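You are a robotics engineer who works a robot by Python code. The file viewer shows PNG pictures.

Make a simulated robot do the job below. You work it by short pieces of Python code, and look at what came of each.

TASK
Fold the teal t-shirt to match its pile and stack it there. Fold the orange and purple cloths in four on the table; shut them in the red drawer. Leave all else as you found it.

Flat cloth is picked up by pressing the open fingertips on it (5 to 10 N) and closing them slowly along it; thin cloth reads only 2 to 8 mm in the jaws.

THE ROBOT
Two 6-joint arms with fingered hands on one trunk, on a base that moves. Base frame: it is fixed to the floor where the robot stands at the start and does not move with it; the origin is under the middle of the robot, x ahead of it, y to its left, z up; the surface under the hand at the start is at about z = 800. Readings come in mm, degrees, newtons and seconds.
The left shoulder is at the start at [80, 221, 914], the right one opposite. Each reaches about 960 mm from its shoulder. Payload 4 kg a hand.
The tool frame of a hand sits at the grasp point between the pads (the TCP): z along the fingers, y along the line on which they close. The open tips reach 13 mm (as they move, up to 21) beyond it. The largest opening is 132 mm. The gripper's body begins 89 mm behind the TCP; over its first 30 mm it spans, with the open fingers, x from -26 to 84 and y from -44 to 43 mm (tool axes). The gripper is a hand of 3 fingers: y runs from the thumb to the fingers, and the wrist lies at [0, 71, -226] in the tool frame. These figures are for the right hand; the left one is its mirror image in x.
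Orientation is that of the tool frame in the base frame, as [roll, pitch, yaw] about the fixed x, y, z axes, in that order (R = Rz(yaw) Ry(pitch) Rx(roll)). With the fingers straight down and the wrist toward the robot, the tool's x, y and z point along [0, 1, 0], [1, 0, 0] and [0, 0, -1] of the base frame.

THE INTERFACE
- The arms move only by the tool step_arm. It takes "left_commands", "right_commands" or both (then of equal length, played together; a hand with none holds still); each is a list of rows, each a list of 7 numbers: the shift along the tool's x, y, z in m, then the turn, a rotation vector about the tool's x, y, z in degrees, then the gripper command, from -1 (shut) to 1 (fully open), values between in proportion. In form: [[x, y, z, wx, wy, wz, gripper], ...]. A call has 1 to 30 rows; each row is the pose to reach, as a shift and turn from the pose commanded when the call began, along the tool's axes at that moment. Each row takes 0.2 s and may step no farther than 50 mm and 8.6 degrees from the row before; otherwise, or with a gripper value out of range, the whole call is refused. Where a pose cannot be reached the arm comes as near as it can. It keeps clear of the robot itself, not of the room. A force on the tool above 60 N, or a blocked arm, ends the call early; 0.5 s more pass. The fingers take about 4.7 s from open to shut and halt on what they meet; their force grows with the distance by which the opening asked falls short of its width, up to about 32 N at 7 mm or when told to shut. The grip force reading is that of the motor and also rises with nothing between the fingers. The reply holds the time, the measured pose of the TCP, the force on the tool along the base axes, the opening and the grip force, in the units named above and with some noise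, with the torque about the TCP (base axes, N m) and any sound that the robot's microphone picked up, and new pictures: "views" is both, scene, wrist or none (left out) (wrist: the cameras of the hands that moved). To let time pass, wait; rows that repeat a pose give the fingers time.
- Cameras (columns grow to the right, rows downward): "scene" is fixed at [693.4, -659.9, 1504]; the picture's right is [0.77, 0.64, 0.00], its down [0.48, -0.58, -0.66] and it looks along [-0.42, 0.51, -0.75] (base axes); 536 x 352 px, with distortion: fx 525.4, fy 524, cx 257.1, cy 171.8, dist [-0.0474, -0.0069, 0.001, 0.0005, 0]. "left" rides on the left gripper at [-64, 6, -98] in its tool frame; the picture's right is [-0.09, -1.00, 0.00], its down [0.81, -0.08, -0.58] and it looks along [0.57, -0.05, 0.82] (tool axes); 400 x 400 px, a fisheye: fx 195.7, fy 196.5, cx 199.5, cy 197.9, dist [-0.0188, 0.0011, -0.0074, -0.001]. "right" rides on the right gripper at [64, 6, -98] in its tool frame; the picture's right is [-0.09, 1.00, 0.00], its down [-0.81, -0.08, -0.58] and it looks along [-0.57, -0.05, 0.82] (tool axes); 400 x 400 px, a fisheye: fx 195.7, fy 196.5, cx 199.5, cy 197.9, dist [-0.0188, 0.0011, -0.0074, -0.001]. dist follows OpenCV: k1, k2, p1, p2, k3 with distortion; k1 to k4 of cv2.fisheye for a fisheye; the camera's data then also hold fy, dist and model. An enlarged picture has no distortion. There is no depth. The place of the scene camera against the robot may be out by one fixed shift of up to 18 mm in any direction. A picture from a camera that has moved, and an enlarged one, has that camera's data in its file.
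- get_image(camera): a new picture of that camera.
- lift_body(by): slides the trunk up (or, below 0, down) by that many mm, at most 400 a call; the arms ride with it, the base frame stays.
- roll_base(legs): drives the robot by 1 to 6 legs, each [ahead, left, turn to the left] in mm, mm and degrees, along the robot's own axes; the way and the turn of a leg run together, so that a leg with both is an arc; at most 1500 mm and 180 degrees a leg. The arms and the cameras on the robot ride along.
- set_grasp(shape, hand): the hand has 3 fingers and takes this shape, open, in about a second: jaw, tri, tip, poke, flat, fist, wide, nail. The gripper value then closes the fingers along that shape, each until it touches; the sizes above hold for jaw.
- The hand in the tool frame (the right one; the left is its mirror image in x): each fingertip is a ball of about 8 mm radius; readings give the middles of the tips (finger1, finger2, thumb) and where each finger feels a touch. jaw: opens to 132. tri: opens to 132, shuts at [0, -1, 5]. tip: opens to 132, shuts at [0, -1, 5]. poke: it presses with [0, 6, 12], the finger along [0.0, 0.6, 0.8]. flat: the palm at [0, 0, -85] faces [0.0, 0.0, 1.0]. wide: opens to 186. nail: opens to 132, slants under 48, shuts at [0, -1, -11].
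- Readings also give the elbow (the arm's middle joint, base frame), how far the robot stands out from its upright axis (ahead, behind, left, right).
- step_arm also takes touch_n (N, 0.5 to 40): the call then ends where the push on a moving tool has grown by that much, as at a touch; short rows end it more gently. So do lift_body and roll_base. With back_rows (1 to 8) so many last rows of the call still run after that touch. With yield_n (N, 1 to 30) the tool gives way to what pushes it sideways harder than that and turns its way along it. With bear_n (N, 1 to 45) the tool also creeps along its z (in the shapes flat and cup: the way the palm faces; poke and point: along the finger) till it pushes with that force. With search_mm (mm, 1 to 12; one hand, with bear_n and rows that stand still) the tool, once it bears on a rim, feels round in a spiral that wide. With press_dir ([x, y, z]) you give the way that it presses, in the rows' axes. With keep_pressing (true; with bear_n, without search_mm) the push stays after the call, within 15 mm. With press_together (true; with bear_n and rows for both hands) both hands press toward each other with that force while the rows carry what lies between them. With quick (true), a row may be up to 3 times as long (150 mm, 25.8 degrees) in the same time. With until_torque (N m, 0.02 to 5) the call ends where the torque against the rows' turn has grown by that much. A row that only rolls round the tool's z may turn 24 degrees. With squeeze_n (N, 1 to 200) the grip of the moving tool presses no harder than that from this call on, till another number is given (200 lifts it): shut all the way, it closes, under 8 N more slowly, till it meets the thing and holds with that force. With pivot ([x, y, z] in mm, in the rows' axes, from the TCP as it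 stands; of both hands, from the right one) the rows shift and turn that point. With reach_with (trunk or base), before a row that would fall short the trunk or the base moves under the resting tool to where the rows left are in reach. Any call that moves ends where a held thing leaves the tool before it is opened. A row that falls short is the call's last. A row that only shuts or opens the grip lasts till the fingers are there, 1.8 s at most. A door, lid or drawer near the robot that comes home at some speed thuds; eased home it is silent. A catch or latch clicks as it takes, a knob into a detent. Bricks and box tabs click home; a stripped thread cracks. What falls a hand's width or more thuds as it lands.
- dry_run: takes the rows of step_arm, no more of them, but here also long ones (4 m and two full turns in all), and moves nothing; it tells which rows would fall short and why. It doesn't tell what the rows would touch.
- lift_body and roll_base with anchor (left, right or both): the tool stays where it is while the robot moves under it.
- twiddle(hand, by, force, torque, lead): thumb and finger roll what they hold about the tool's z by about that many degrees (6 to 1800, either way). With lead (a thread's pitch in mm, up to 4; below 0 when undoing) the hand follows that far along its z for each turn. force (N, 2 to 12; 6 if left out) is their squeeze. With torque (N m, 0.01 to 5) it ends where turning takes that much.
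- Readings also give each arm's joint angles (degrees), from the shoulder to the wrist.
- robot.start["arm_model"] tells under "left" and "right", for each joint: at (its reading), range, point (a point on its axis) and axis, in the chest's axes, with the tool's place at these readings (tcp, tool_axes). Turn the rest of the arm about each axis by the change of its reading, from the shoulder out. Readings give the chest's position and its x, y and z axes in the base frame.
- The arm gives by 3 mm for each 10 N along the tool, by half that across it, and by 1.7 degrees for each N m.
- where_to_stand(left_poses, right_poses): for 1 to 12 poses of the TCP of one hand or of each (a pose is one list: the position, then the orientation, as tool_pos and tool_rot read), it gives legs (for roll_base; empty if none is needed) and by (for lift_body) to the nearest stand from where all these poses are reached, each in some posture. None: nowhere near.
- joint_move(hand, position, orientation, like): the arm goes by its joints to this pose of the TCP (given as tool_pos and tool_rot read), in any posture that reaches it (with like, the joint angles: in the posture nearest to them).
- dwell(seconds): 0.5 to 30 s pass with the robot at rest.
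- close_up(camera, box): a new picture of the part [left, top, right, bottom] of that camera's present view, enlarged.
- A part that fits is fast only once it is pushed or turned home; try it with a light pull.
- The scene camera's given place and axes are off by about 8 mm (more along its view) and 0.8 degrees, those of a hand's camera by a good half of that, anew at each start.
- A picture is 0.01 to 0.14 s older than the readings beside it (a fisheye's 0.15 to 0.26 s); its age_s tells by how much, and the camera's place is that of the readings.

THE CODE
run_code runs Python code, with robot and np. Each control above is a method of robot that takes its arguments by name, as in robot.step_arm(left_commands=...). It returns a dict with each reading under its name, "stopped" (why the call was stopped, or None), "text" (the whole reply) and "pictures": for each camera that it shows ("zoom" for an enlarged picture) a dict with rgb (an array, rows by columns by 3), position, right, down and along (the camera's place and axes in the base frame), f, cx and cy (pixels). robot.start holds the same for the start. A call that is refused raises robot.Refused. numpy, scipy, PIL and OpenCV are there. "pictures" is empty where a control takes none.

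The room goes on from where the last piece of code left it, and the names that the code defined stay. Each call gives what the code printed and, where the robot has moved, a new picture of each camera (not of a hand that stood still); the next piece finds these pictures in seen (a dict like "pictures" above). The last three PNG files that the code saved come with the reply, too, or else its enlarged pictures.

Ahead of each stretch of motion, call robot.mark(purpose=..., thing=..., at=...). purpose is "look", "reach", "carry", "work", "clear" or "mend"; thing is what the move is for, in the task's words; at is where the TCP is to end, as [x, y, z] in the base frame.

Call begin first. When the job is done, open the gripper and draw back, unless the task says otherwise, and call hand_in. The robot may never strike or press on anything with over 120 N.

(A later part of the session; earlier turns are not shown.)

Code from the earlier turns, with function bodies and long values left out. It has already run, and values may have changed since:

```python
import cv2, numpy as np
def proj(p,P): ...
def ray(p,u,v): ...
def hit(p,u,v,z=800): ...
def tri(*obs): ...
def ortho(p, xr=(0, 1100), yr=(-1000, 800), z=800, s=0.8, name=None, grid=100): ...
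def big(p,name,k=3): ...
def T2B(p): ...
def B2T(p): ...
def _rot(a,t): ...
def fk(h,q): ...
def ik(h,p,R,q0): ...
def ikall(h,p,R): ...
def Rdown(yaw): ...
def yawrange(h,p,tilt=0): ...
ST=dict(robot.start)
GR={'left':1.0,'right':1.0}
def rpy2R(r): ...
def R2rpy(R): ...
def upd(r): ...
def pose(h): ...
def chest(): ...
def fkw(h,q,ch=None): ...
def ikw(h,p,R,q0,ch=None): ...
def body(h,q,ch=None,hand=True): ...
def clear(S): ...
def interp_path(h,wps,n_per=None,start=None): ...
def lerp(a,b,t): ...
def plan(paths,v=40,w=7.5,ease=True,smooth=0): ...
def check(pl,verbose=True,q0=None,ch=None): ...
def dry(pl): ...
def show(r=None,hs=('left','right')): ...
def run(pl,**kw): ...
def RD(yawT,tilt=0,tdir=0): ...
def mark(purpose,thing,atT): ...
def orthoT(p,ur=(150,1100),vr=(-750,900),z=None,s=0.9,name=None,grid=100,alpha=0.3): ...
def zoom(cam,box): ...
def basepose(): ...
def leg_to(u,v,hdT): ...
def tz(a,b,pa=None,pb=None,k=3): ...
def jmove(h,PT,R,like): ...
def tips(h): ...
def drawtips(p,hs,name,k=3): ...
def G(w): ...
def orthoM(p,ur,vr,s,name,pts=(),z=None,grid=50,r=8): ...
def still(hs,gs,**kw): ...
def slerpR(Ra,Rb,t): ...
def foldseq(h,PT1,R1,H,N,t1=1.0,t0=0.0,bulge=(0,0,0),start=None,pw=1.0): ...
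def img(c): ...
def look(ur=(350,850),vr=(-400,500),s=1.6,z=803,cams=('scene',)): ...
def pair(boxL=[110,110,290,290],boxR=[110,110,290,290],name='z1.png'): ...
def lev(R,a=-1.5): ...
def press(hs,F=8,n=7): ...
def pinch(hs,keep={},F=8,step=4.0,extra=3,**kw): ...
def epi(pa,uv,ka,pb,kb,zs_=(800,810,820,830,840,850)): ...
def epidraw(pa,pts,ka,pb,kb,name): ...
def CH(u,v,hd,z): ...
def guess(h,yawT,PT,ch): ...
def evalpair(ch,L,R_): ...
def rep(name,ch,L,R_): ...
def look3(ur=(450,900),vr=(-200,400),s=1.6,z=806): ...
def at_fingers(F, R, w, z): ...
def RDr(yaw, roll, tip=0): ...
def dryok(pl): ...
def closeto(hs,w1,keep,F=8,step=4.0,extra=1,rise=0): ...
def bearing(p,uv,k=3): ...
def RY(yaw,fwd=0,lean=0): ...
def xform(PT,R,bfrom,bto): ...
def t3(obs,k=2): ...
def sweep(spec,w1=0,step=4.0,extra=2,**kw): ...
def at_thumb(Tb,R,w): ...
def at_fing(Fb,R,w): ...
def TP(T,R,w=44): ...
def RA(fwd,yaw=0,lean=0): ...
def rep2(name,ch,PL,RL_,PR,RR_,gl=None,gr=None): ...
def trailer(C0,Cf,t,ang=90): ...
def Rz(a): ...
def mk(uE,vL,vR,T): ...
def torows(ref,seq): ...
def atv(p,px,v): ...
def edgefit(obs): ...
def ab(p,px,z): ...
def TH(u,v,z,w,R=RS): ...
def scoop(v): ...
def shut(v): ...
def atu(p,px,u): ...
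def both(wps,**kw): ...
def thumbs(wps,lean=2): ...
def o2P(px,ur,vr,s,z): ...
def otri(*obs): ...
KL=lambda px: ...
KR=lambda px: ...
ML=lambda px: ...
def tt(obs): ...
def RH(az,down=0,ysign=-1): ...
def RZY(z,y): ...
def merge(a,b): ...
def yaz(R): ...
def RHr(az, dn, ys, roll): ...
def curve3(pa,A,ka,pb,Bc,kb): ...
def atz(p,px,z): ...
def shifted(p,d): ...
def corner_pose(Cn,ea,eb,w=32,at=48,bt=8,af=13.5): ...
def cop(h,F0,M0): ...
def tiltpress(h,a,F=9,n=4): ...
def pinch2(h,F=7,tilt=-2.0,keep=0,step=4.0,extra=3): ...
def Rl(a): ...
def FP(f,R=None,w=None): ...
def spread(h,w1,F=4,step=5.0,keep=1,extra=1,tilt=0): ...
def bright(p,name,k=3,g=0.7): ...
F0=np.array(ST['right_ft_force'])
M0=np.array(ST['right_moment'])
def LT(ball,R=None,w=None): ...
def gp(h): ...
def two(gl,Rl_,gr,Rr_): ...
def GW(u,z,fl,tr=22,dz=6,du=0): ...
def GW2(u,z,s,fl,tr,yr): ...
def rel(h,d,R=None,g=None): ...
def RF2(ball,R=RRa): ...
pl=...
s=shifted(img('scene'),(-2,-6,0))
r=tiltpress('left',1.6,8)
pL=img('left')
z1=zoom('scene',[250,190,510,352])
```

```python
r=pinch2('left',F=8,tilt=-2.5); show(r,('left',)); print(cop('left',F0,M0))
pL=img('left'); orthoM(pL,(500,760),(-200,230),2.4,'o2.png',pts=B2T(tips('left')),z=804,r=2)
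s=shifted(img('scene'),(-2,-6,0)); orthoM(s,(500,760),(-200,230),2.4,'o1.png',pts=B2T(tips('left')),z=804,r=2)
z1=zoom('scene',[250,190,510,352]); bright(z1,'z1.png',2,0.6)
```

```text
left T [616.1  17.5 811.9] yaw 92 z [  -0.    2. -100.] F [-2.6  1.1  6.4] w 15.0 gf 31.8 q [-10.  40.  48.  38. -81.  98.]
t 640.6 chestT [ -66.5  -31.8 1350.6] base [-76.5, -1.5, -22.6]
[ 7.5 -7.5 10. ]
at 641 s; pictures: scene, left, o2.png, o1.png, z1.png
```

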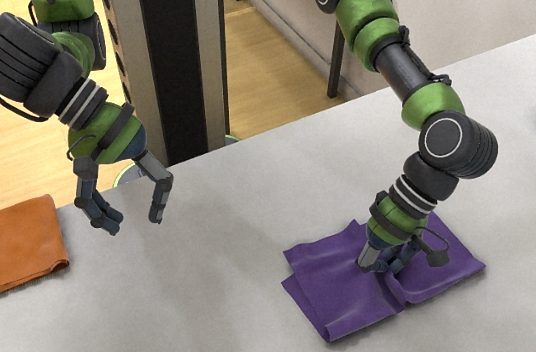

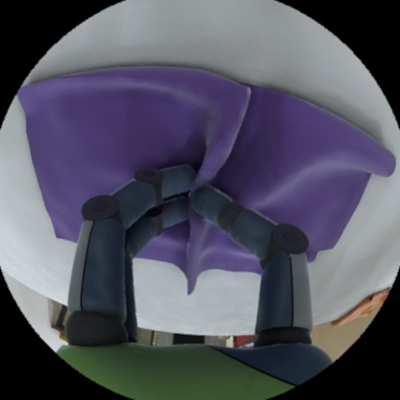

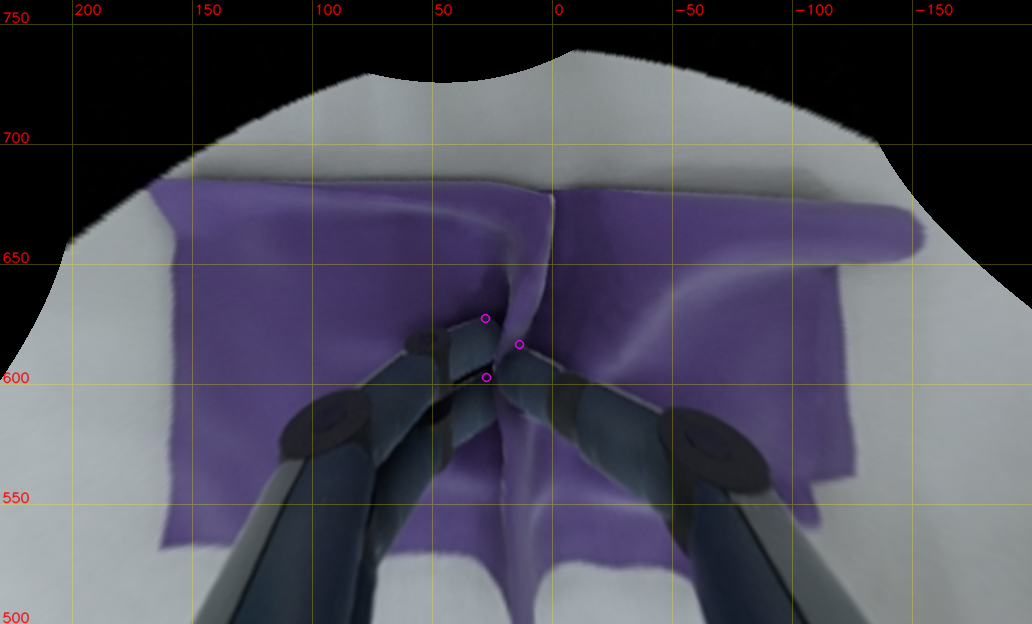

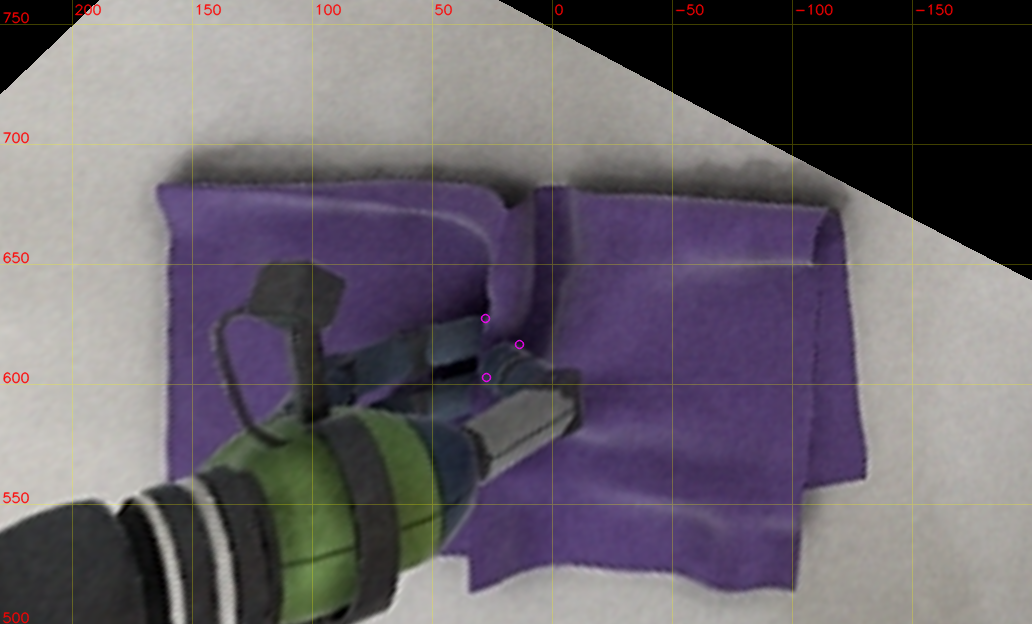

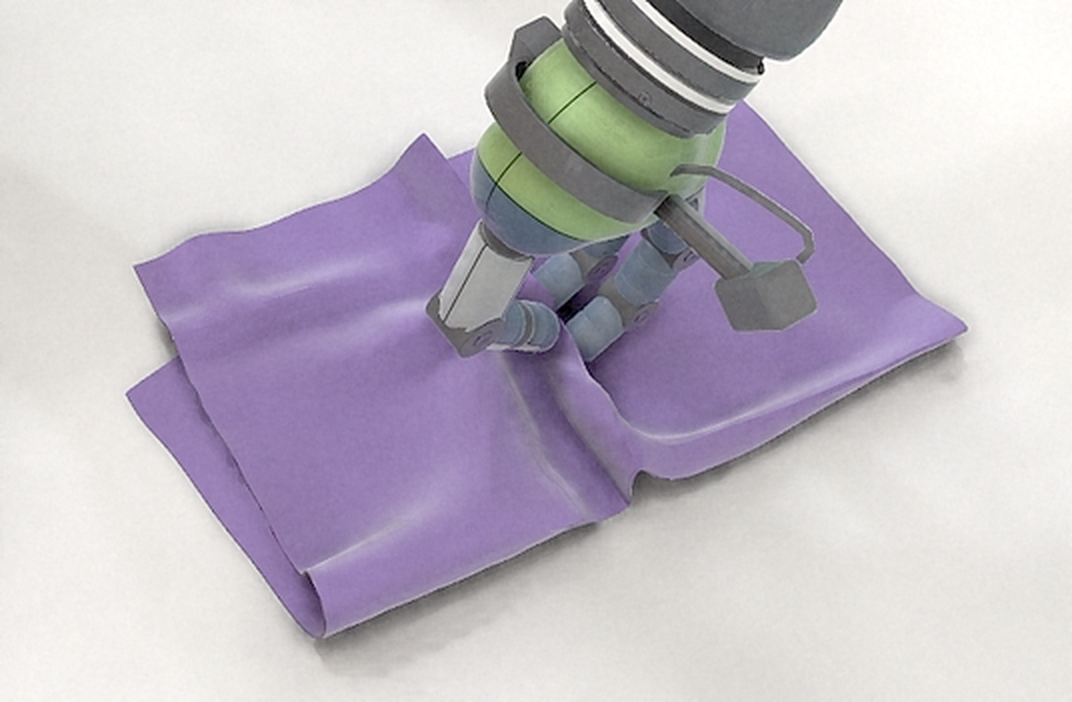

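```python
print(B2T(tips('left')))
pl=plan({'left':[rel('left',(0,0,15)),rel('left',(-3,0,62))]},v=14)
mark('work','purple cloth, second fold',(613,18,874))
r=run(pl); show(r,('left',))
z1=zoom('scene',[250,170,510,352]); bright(z1,'z1.png',2,0.6)
z3=zoom('right',[10,90,140,250]); bright(z3,'z3.png',2,0.6)
bright(img('left'),'l.png',2,0.6)
```

```text
[[627.5  27.8 809.9]
 [603.1  27.6 810.4]
 [616.9  13.6 813.8]]
left T [612.1  18.  869.3] yaw 92 z [  -0.    2. -100.] F [-2.1  2.1 -1.3] w 12.3 gf 31.7 q [-10.  39.  60.  38. -90. 105.]
t 642.3 chestT [ -65.5  -31.6 1350.6] base [-76.5, -1.5, -22.5]
at 642 s; pictures: scene, left, z1.png, z3.png, l.png
```

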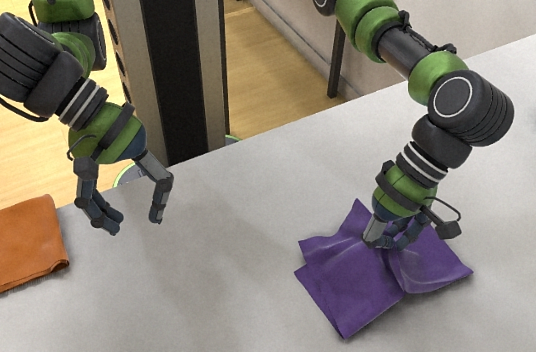

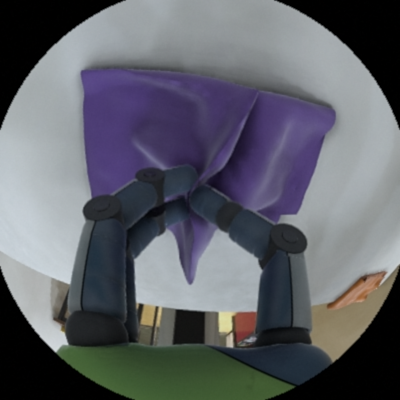

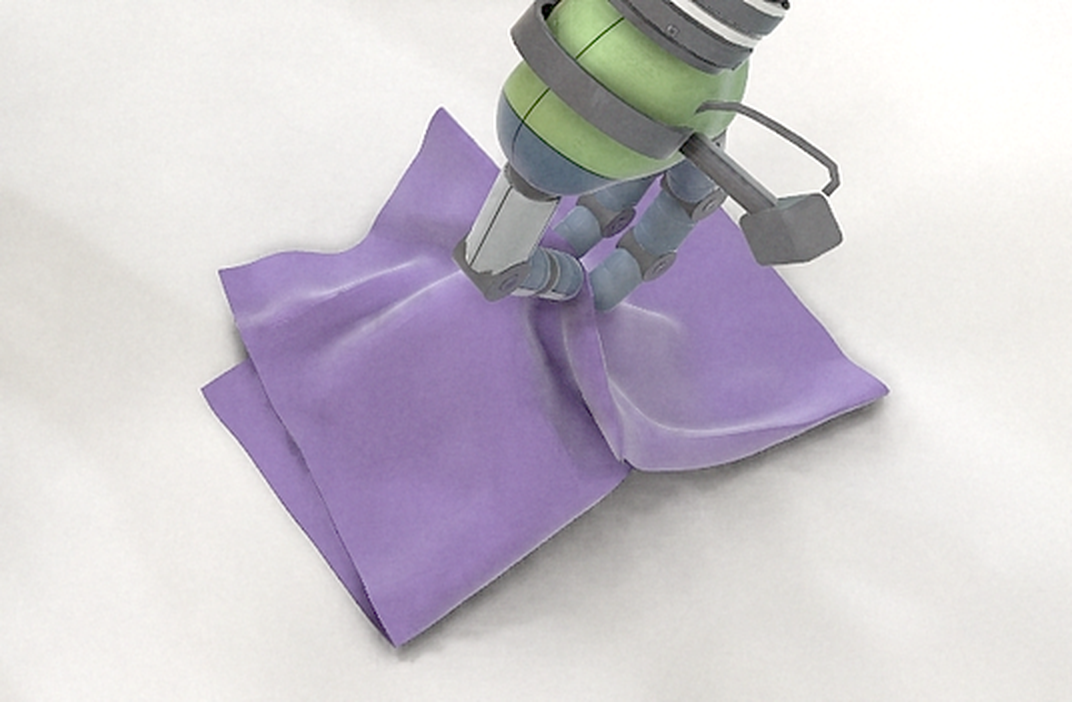

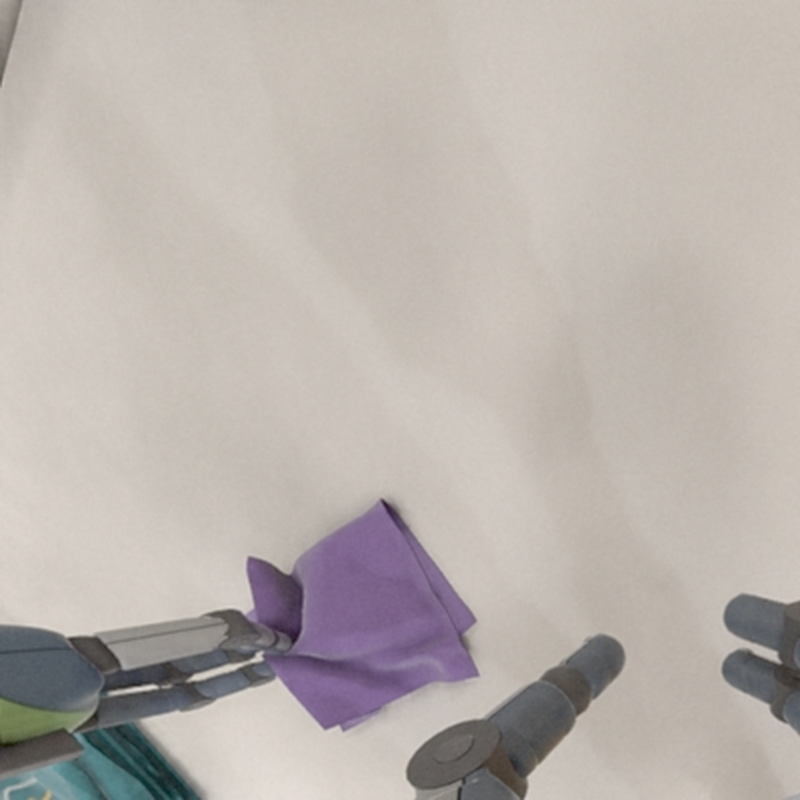

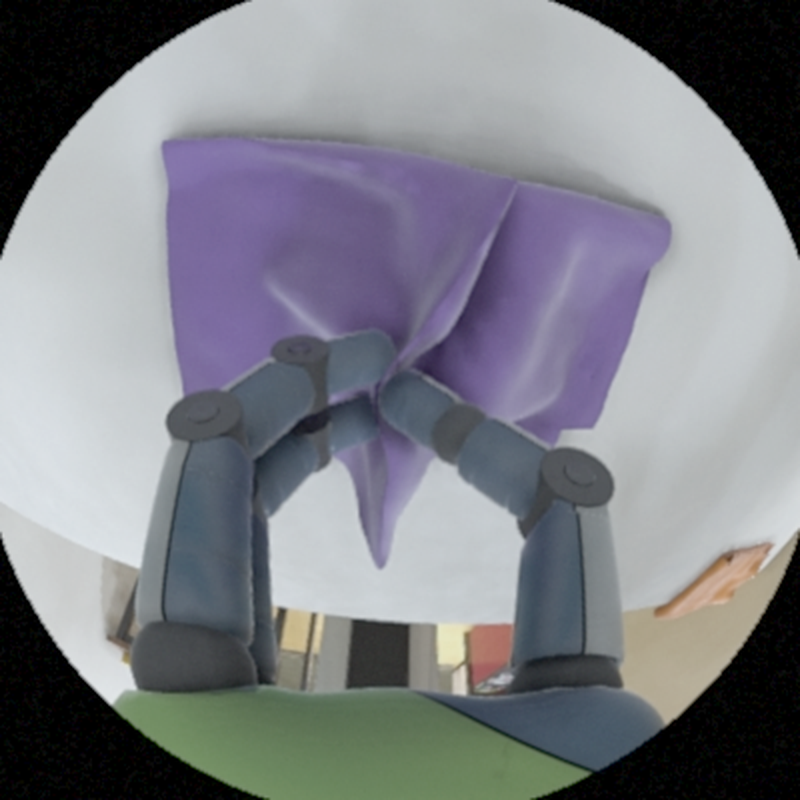

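```python
z1s=shifted(z1,(-2,-6,0))
print('D',tt([(z1s,(202,389),2),(z3,(477,622),2)]),'A',tt([(z1s,(219,270),2),(z3,(479,677),2)]),'foldR',tt([(z1s,(398,648),2),(z3,(383,499),2)]),'ridge near',tt([(z1s,(442,108),2),(z3,(325,728),2)]))
pL=img('left'); print('foldL',tt([(z1s,(888,392),2),(pL,(165,143),2)]),'ridge far',tt([(z1s,(622,462),2),(pL,(517,181),2)]))
z3=zoom('right',[20,160,90,230]); bright(z3,'z3.png',2,0.6)
```

```text
D (array([ 553., -103.,  802.]), array([1.1, 1.1])) A (array([507., -68., 803.]), array([1.8, 1.8])) foldR (array([682., -96., 808.]), array([0.4, 0.4])) ridge near (array([529.,  16., 888.]), array([1.3, 1.3]))
foldL (array([683., 137., 805.]), array([1.3, 1.3])) ridge far (array([676.,  -5., 859.]), array([1.4, 1.4]))
at 642 s; pictures: z3.png
```

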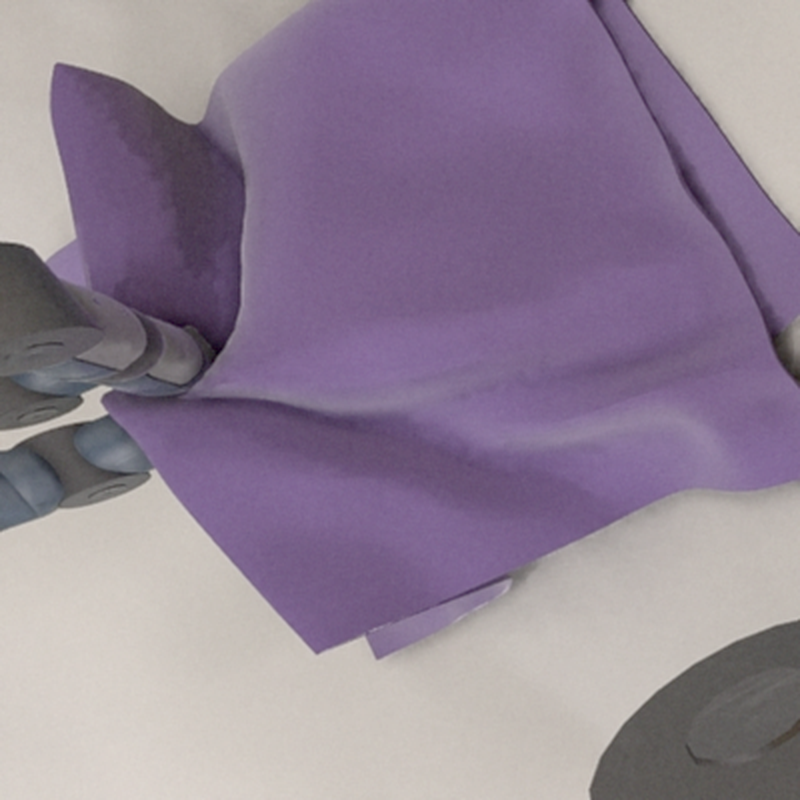

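```python
pl=plan({'left':[(T2B((600,15,930)),None,None),(T2B((575,5,1000)),RD(88,6,0),None)]},v=20,smooth=1)
check(pl)
if dryok(pl):
    mark('work','purple cloth, second fold',(575,5,1000))
    r=run(pl); show(r,('left',))
    z1=zoom('scene',[280,130,460,300]); bright(z1,'z1.png',2,0.6)
    z3=zoom('right',[0,150,120,290]); bright(z3,'z3.png',2,0.6)
    bright(img('left'),'l.png',2,0.6)
```

```text
left rows 9 ikerr 0.0 jump 4 clear {'table': 154, 'wallL': 591, 'wallR': 620, 'wallB': 357} 
   qmin [ -12.   36.   62.   38. -105.  106.] qmax [-10.  39.  88.  40. -91. 115.] end [ -12.   36.   88.   40. -105.  115.]
left T [ 575.     4.3 1000.5] yaw 88 z [ 10.   0. -99.] F [-2.3  2.3 -1.6] w 12.3 gf 31.9 q [ -12.   35.   89.   40. -106.  115.]
t 644.7 chestT [ -65.6  -31.6 1350.6] base [-76.5, -1.5, -22.5]
at 646 s; pictures: scene, left, z1.png, z3.png, l.png
```

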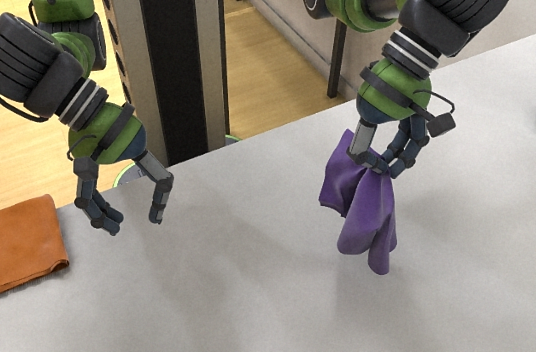

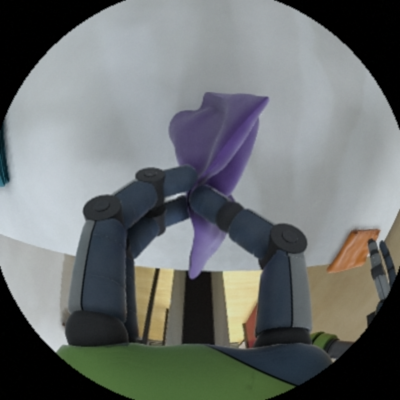

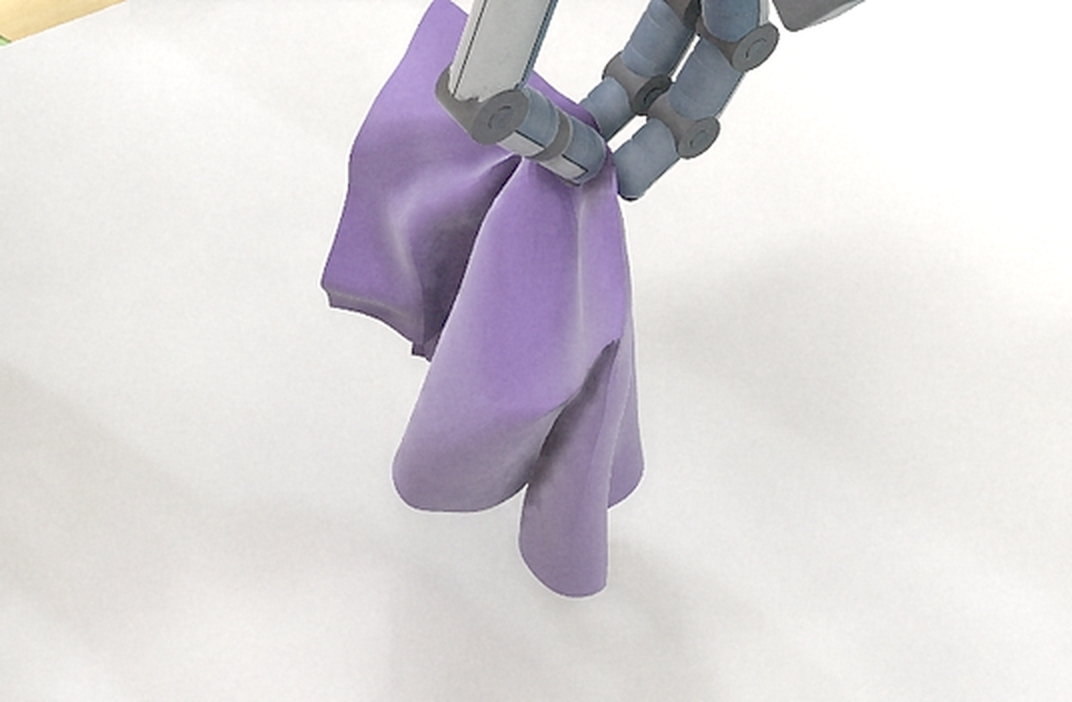

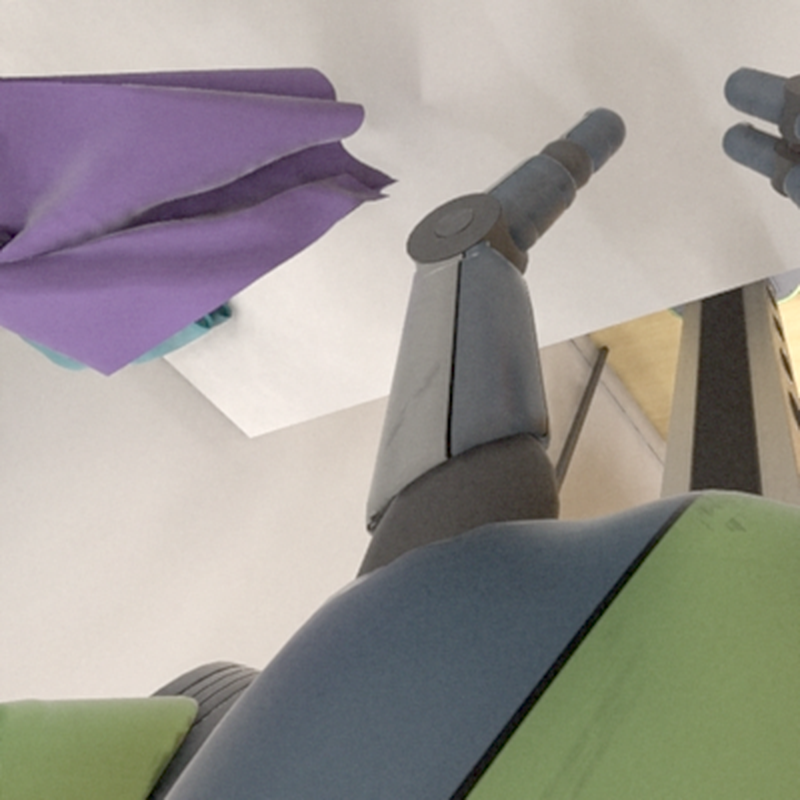

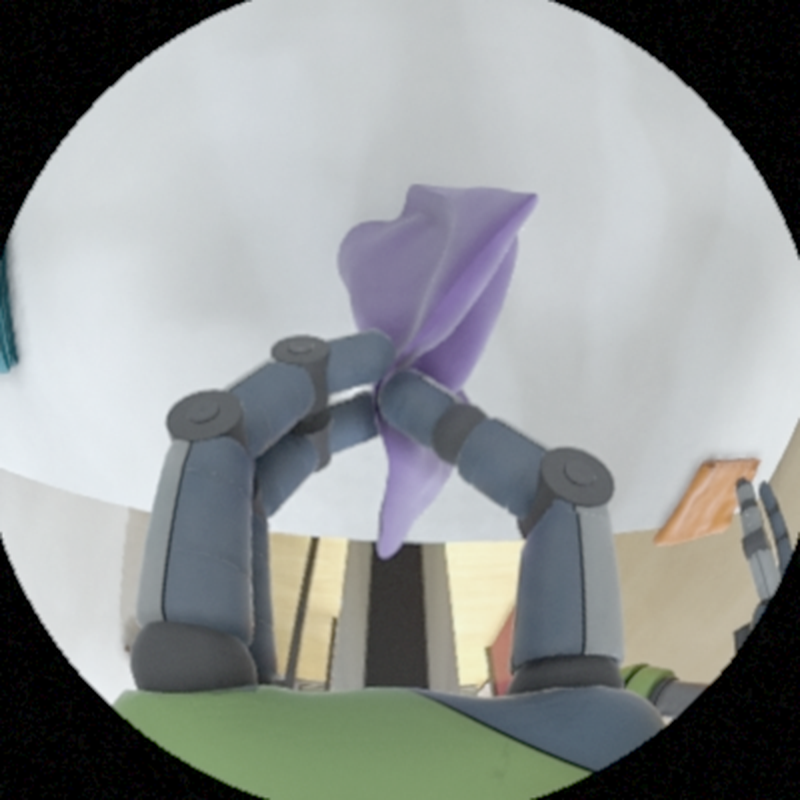

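```python
z1=zoom('scene',[300,115,420,235]); bright(z1,'z1.png',2,0.6)
z3=zoom('right',[0,175,85,275]); bright(z3,'z3.png',2,0.6)
z2=zoom('left',[130,160,260,290]); bright(z2,'z2.png',2,0.6)
```

```text
at 646 s; pictures: z1.png, z3.png, z2.png
```

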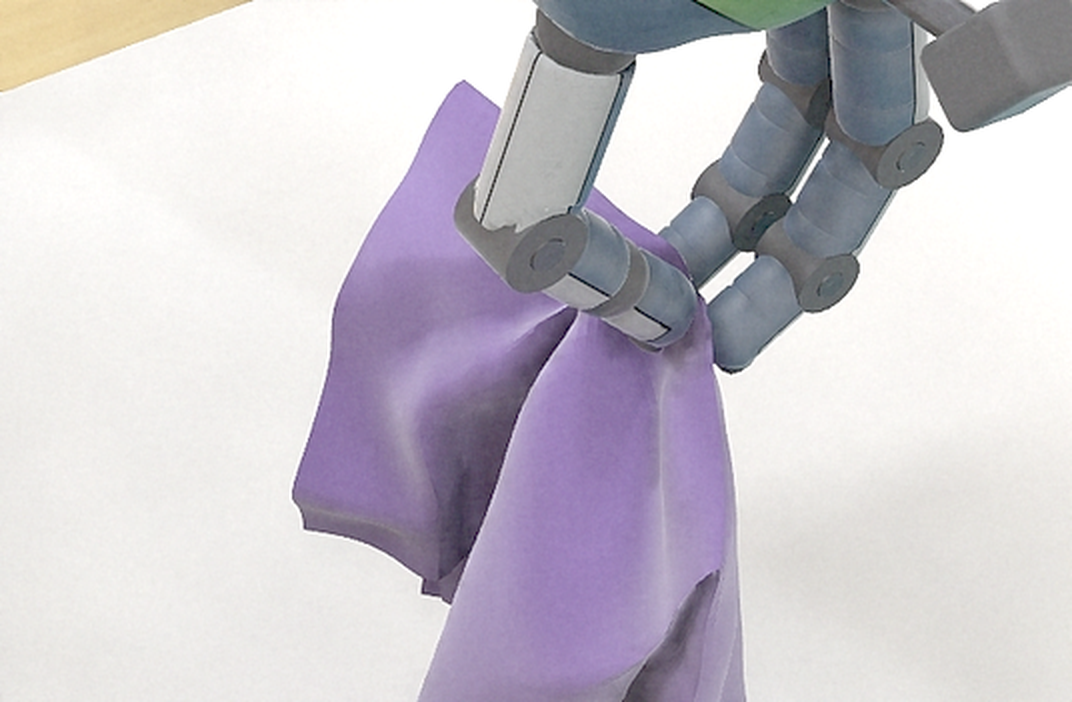

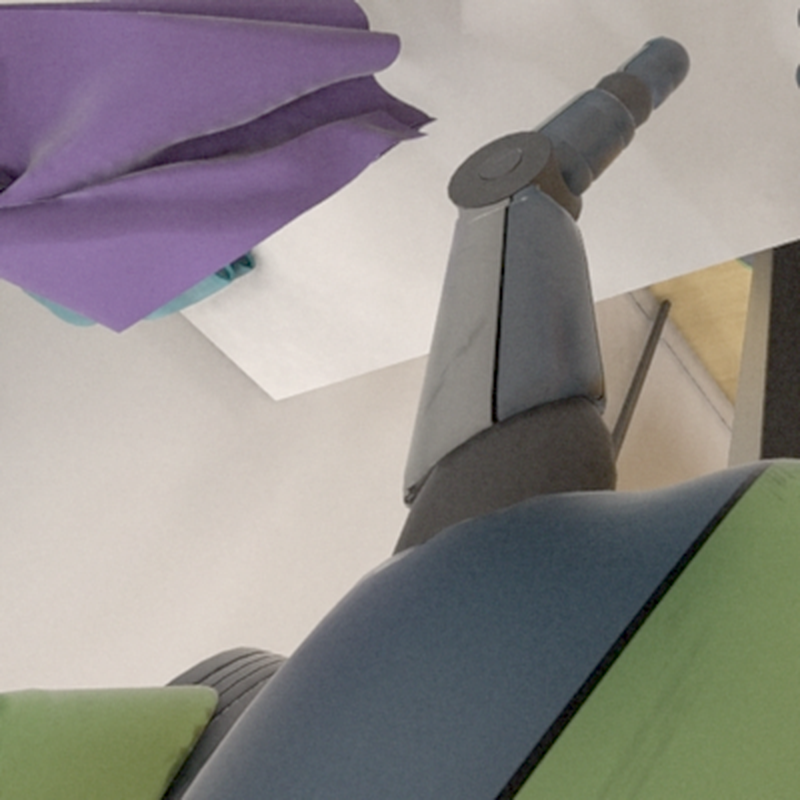

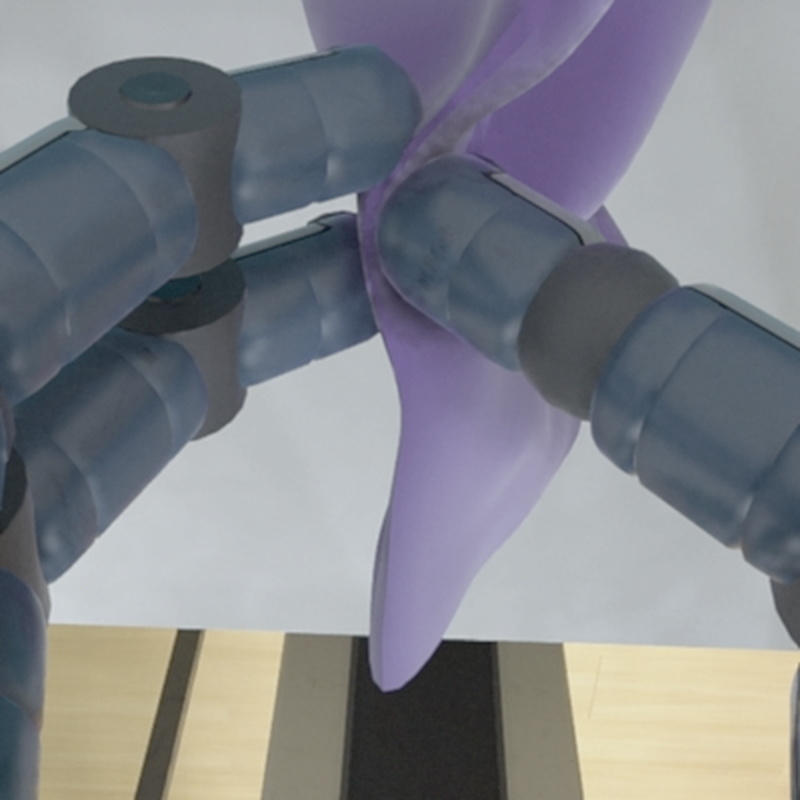

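```python
z1s=shifted(z1,(-2,-6,0)); pL=img('left')
print('N',tt([(z1s,(464,80),2),(z3,(121,332),2)]),tt([(z1s,(464,80),2),(z3,(121,332),2),(z2,(387,691),2)]))
print('F',tt([(z1s,(716,570),2),(pL,(536,195),2)]))
print('ridge'); curve3(z1s,[(498,108),(595,188),(650,225)],2,z2,[(380,690),(371,640),(375,570),(390,500),(401,410),(385,335),(362,260)],2)
print('edge'); curve3(z1s,[(425,140),(390,198),(355,262),(334,320),(325,400),(293,492)],2,z3,[(121,332),(180,290),(250,248),(320,205),(360,180),(400,143),(420,135)],2)
print(B2T(tips('left')))
```

```text
N (array([ 490.,    6., 1006.]), array([2.5, 2.5])) (array([ 490.,    7., 1004.]), array([1.4, 3.6, 2.3]))
F (array([ 634.,  -28., 1002.]), array([0.4, 0.4]))
ridge
(498, 108) [ 501.    9. 1002.] [0.1 0.1] [371. 642.]
(595, 188) [ 540.    8. 1011.] [0.1 0.1] [391. 488.]
(650, 225) [ 559.    8. 1017.] [0.1 0.1] [397. 391.]
edge
(425, 140) [492.  -4. 989.] [0.1 0.1] [188. 285.]
(390, 198) [494. -12. 974.] [0.  0.1] [239. 255.]
(355, 262) [495. -21. 958.] [0.  0.1] [287. 225.]
(334, 320) [497. -27. 941.] [0.1 0.1] [328. 200.]
(325, 400) [502. -29. 917.] [0.1 0.1] [371. 170.]
(293, 492) [509. -41. 894.] [0.1 0.1] [410. 139.]
[[ 587.4   13.1  999.6]
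 [ 563.1   13.5  995.7]
 [ 574.8    1.5 1001.9]]
at 646 s; pictures: none, as the robot has not moved
```

```python
RRn=RH(5,33,-1)
pl=plan({'right':[(T2B((440,-150,1020)),slerpR(pose('right')[1],RRn,0.6),G(44)),(T2B((455,-12,1036)),RRn,G(44)),(T2B((487,-1,1015)),RRn,G(44))]},v=28,w=7,smooth=1)
full={'right':pl['right'],'left':[(pose('left')[0],pose('left')[1],-1)]*len(pl['right'])}
check(full)
if dryok(pl):
    mark('reach','purple cloth, open end of the fold',(519,-1,994))
    r=run(pl); show(r,('right',))
    z3=zoom('right',[120,80,290,250]); bright(z3,'z3.png',2,0.6)
    z1=zoom('scene',[280,80,440,240]); bright(z1,'z1.png',2,0.6)
```

```text
right rows 14 ikerr 0.0 jump 5 clear {'table': 177, 'wallL': 782, 'wallR': 250, 'wallB': 551} 
   qmin [-29.  -7. 124.  21. -97.  93.] qmax [ 16.   5. 139.  45. -62. 109.] end [-29.  -1. 126.  21. -62.  93.]
left rows 14 ikerr 0.0 jump 1 clear {'table': 200, 'wallL': 592, 'wallR': 619, 'wallB': 404} 
   qmin [ -12.   36.   88.   40. -105.  115.] qmax [ -12.   36.   88.   40. -105.  115.] end [ -12.   36.   88.   40. -105.  115.]
   arm-arm 22
right T [ 487.3   -0.3 1014.2] yaw -85 z [ 83.   7. -55.] F [3.3 0.1 3.3] w 42.9 gf 0.1 q [-29.  -1. 126.  21. -63.  94.]
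t 649.3 chestT [ -65.7  -30.8 1350.6] base [-76.5, -1.5, -22.5]
at 649 s; pictures: scene, right, z3.png, z1.png
```

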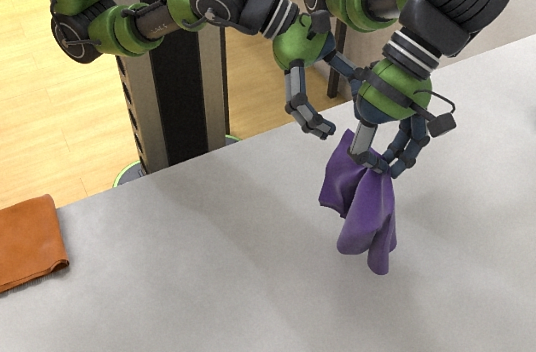

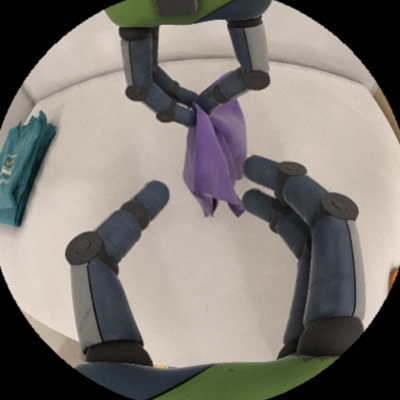

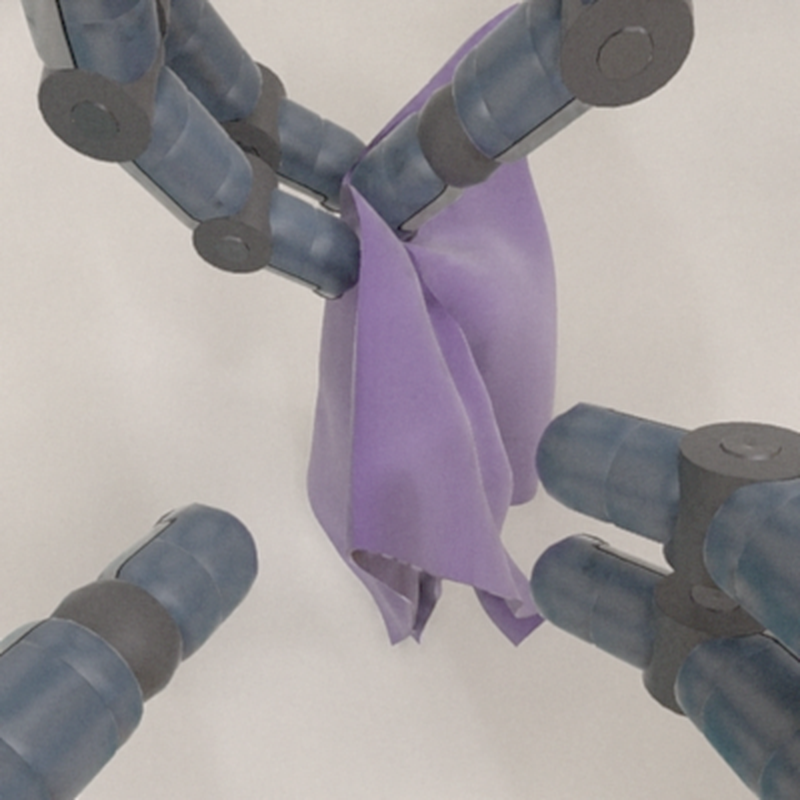

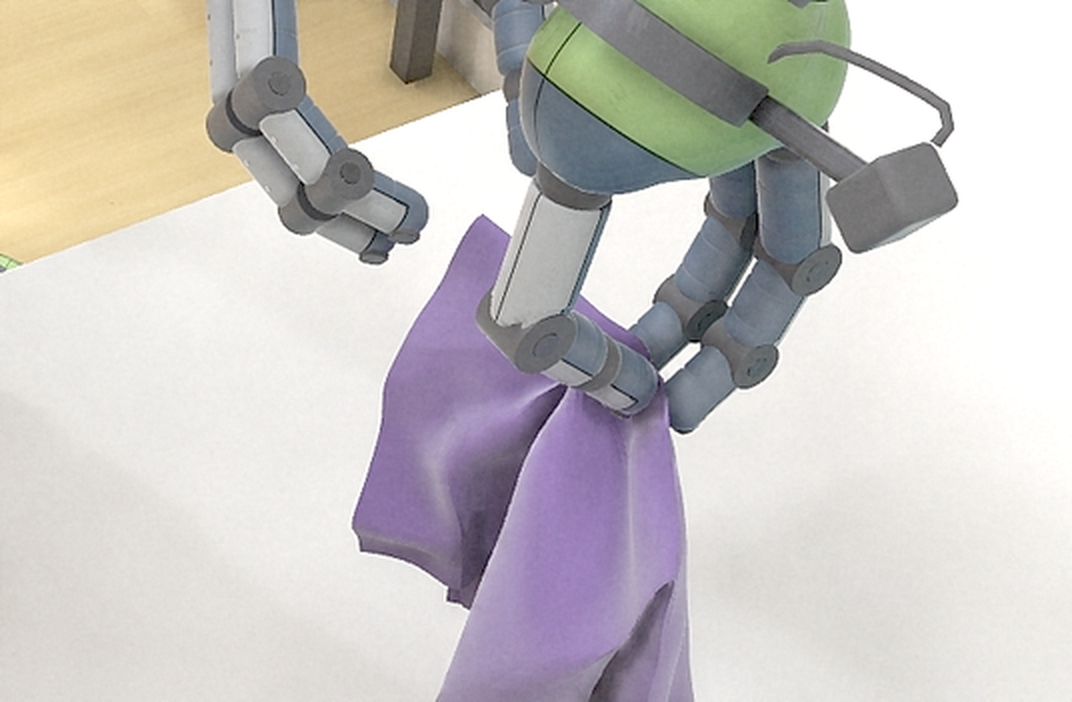

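```python
z1s=shifted(z1,(-2,-6,0))
for a in ((354,527),(358,549),(447,588),(449,600),(468,607)):
    for b in ((392,643),(417,643),(517,645),(541,624)):
        X,e=tt([(z1s,a,2),(z3,b,2)])
        if e[0]<4: print(a,b,X,e)
z4=zoom('right',[180,180,255,230]); bright(z4,'z3.png',2,0.6)
z5=zoom('scene',[312,170,362,225]); bright(z5,'z1.png',2,0.6)
```

```text
(354, 527) (517, 645) [506. -38. 888.] [0.2 0.2]
(354, 527) (541, 624) [512. -44. 897.] [1.4 1.4]
(358, 549) (517, 645) [509. -39. 879.] [1. 1.]
(358, 549) (541, 624) [515. -45. 889.] [2.3 2.3]
(447, 588) (392, 643) [518.   2. 842.] [3. 3.]
(447, 588) (417, 643) [519.  -4. 847.] [1.2 1.2]
(449, 600) (392, 643) [520.   3. 836.] [2.8 2.8]
(449, 600) (417, 643) [521.  -4. 841.] [1.4 1.4]
(468, 607) (392, 643) [522.   6. 833.] [0.4 0.4]
at 649 s; pictures: z3.png, z1.png
```

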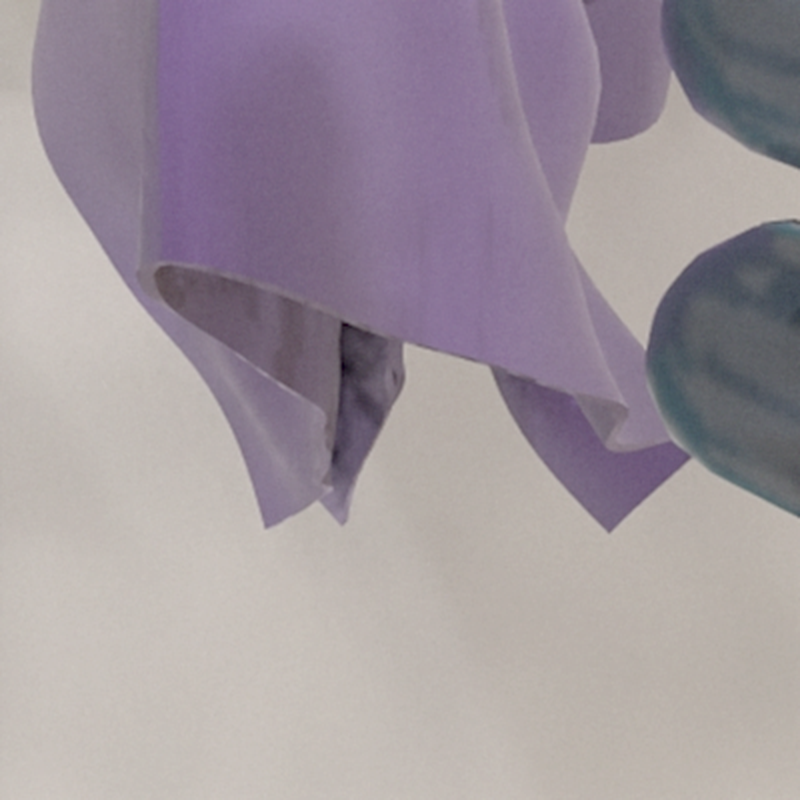

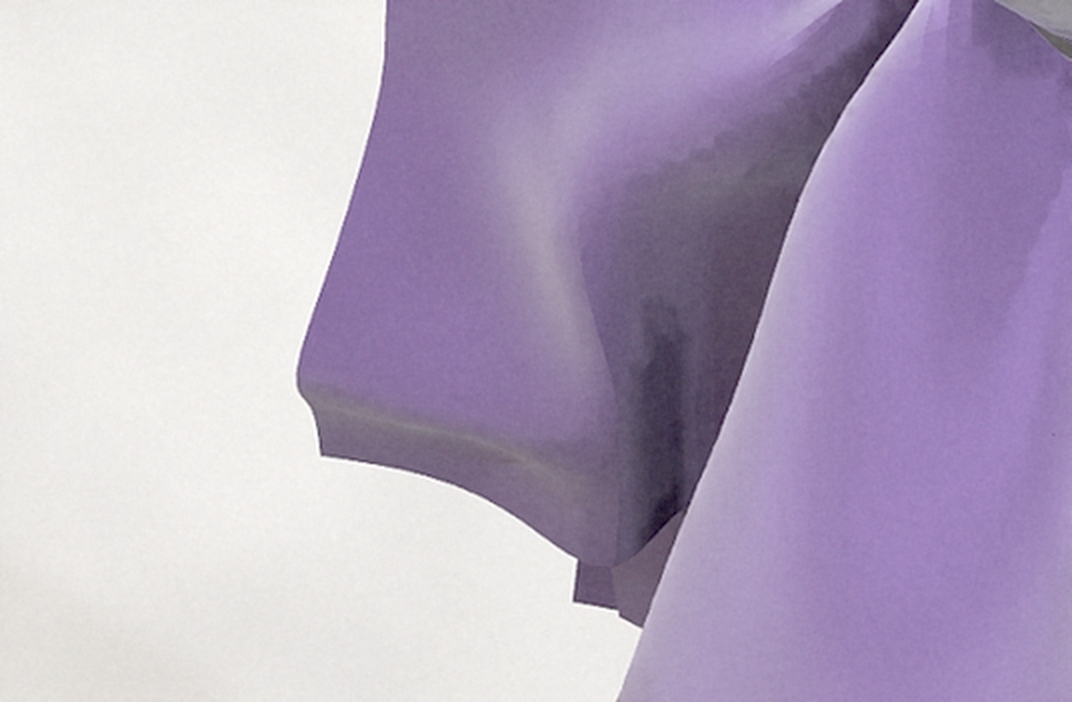

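```python
Pn=np.array([519,2,993.])
pl=plan({'right':[(T2B(Pn),RRn,G(40))]},v=14)
seq=pl['right']+[(T2B(Pn),RRn,G(w)) for w in (34,28,22,16,10,4,0,0,0,0)]
mark('reach','purple cloth, open end of the fold',Pn)
r=run({'right':seq}); show(r)
z3=zoom('right',[120,100,290,270]); bright(z3,'z3.png',2,0.6)
z1=zoom('scene',[280,100,460,290]); bright(z1,'z1.png',2,0.6)
bright(img('left'),'l.png',2,0.6)
```

```text
left T [ 574.8    5.2 1000.2] yaw 88 z [ 10.   0. -99.] F [-3.3  2.2 -2. ] w 12.3 gf 32.6 q [ -12.   35.   89.   40. -106.  115.]
right T [519.8   1.9 993.3] yaw -85 z [ 84.   7. -54.] F [4.8 0.4 3.7] w 12.1 gf 31.9 q [-27.   2. 119.  24. -59.  90.]
t 653.0 chestT [ -65.8  -30.9 1350.6] base [-76.5, -1.5, -22.5]
at 654 s; pictures: scene, right, z3.png, z1.png, l.png
```

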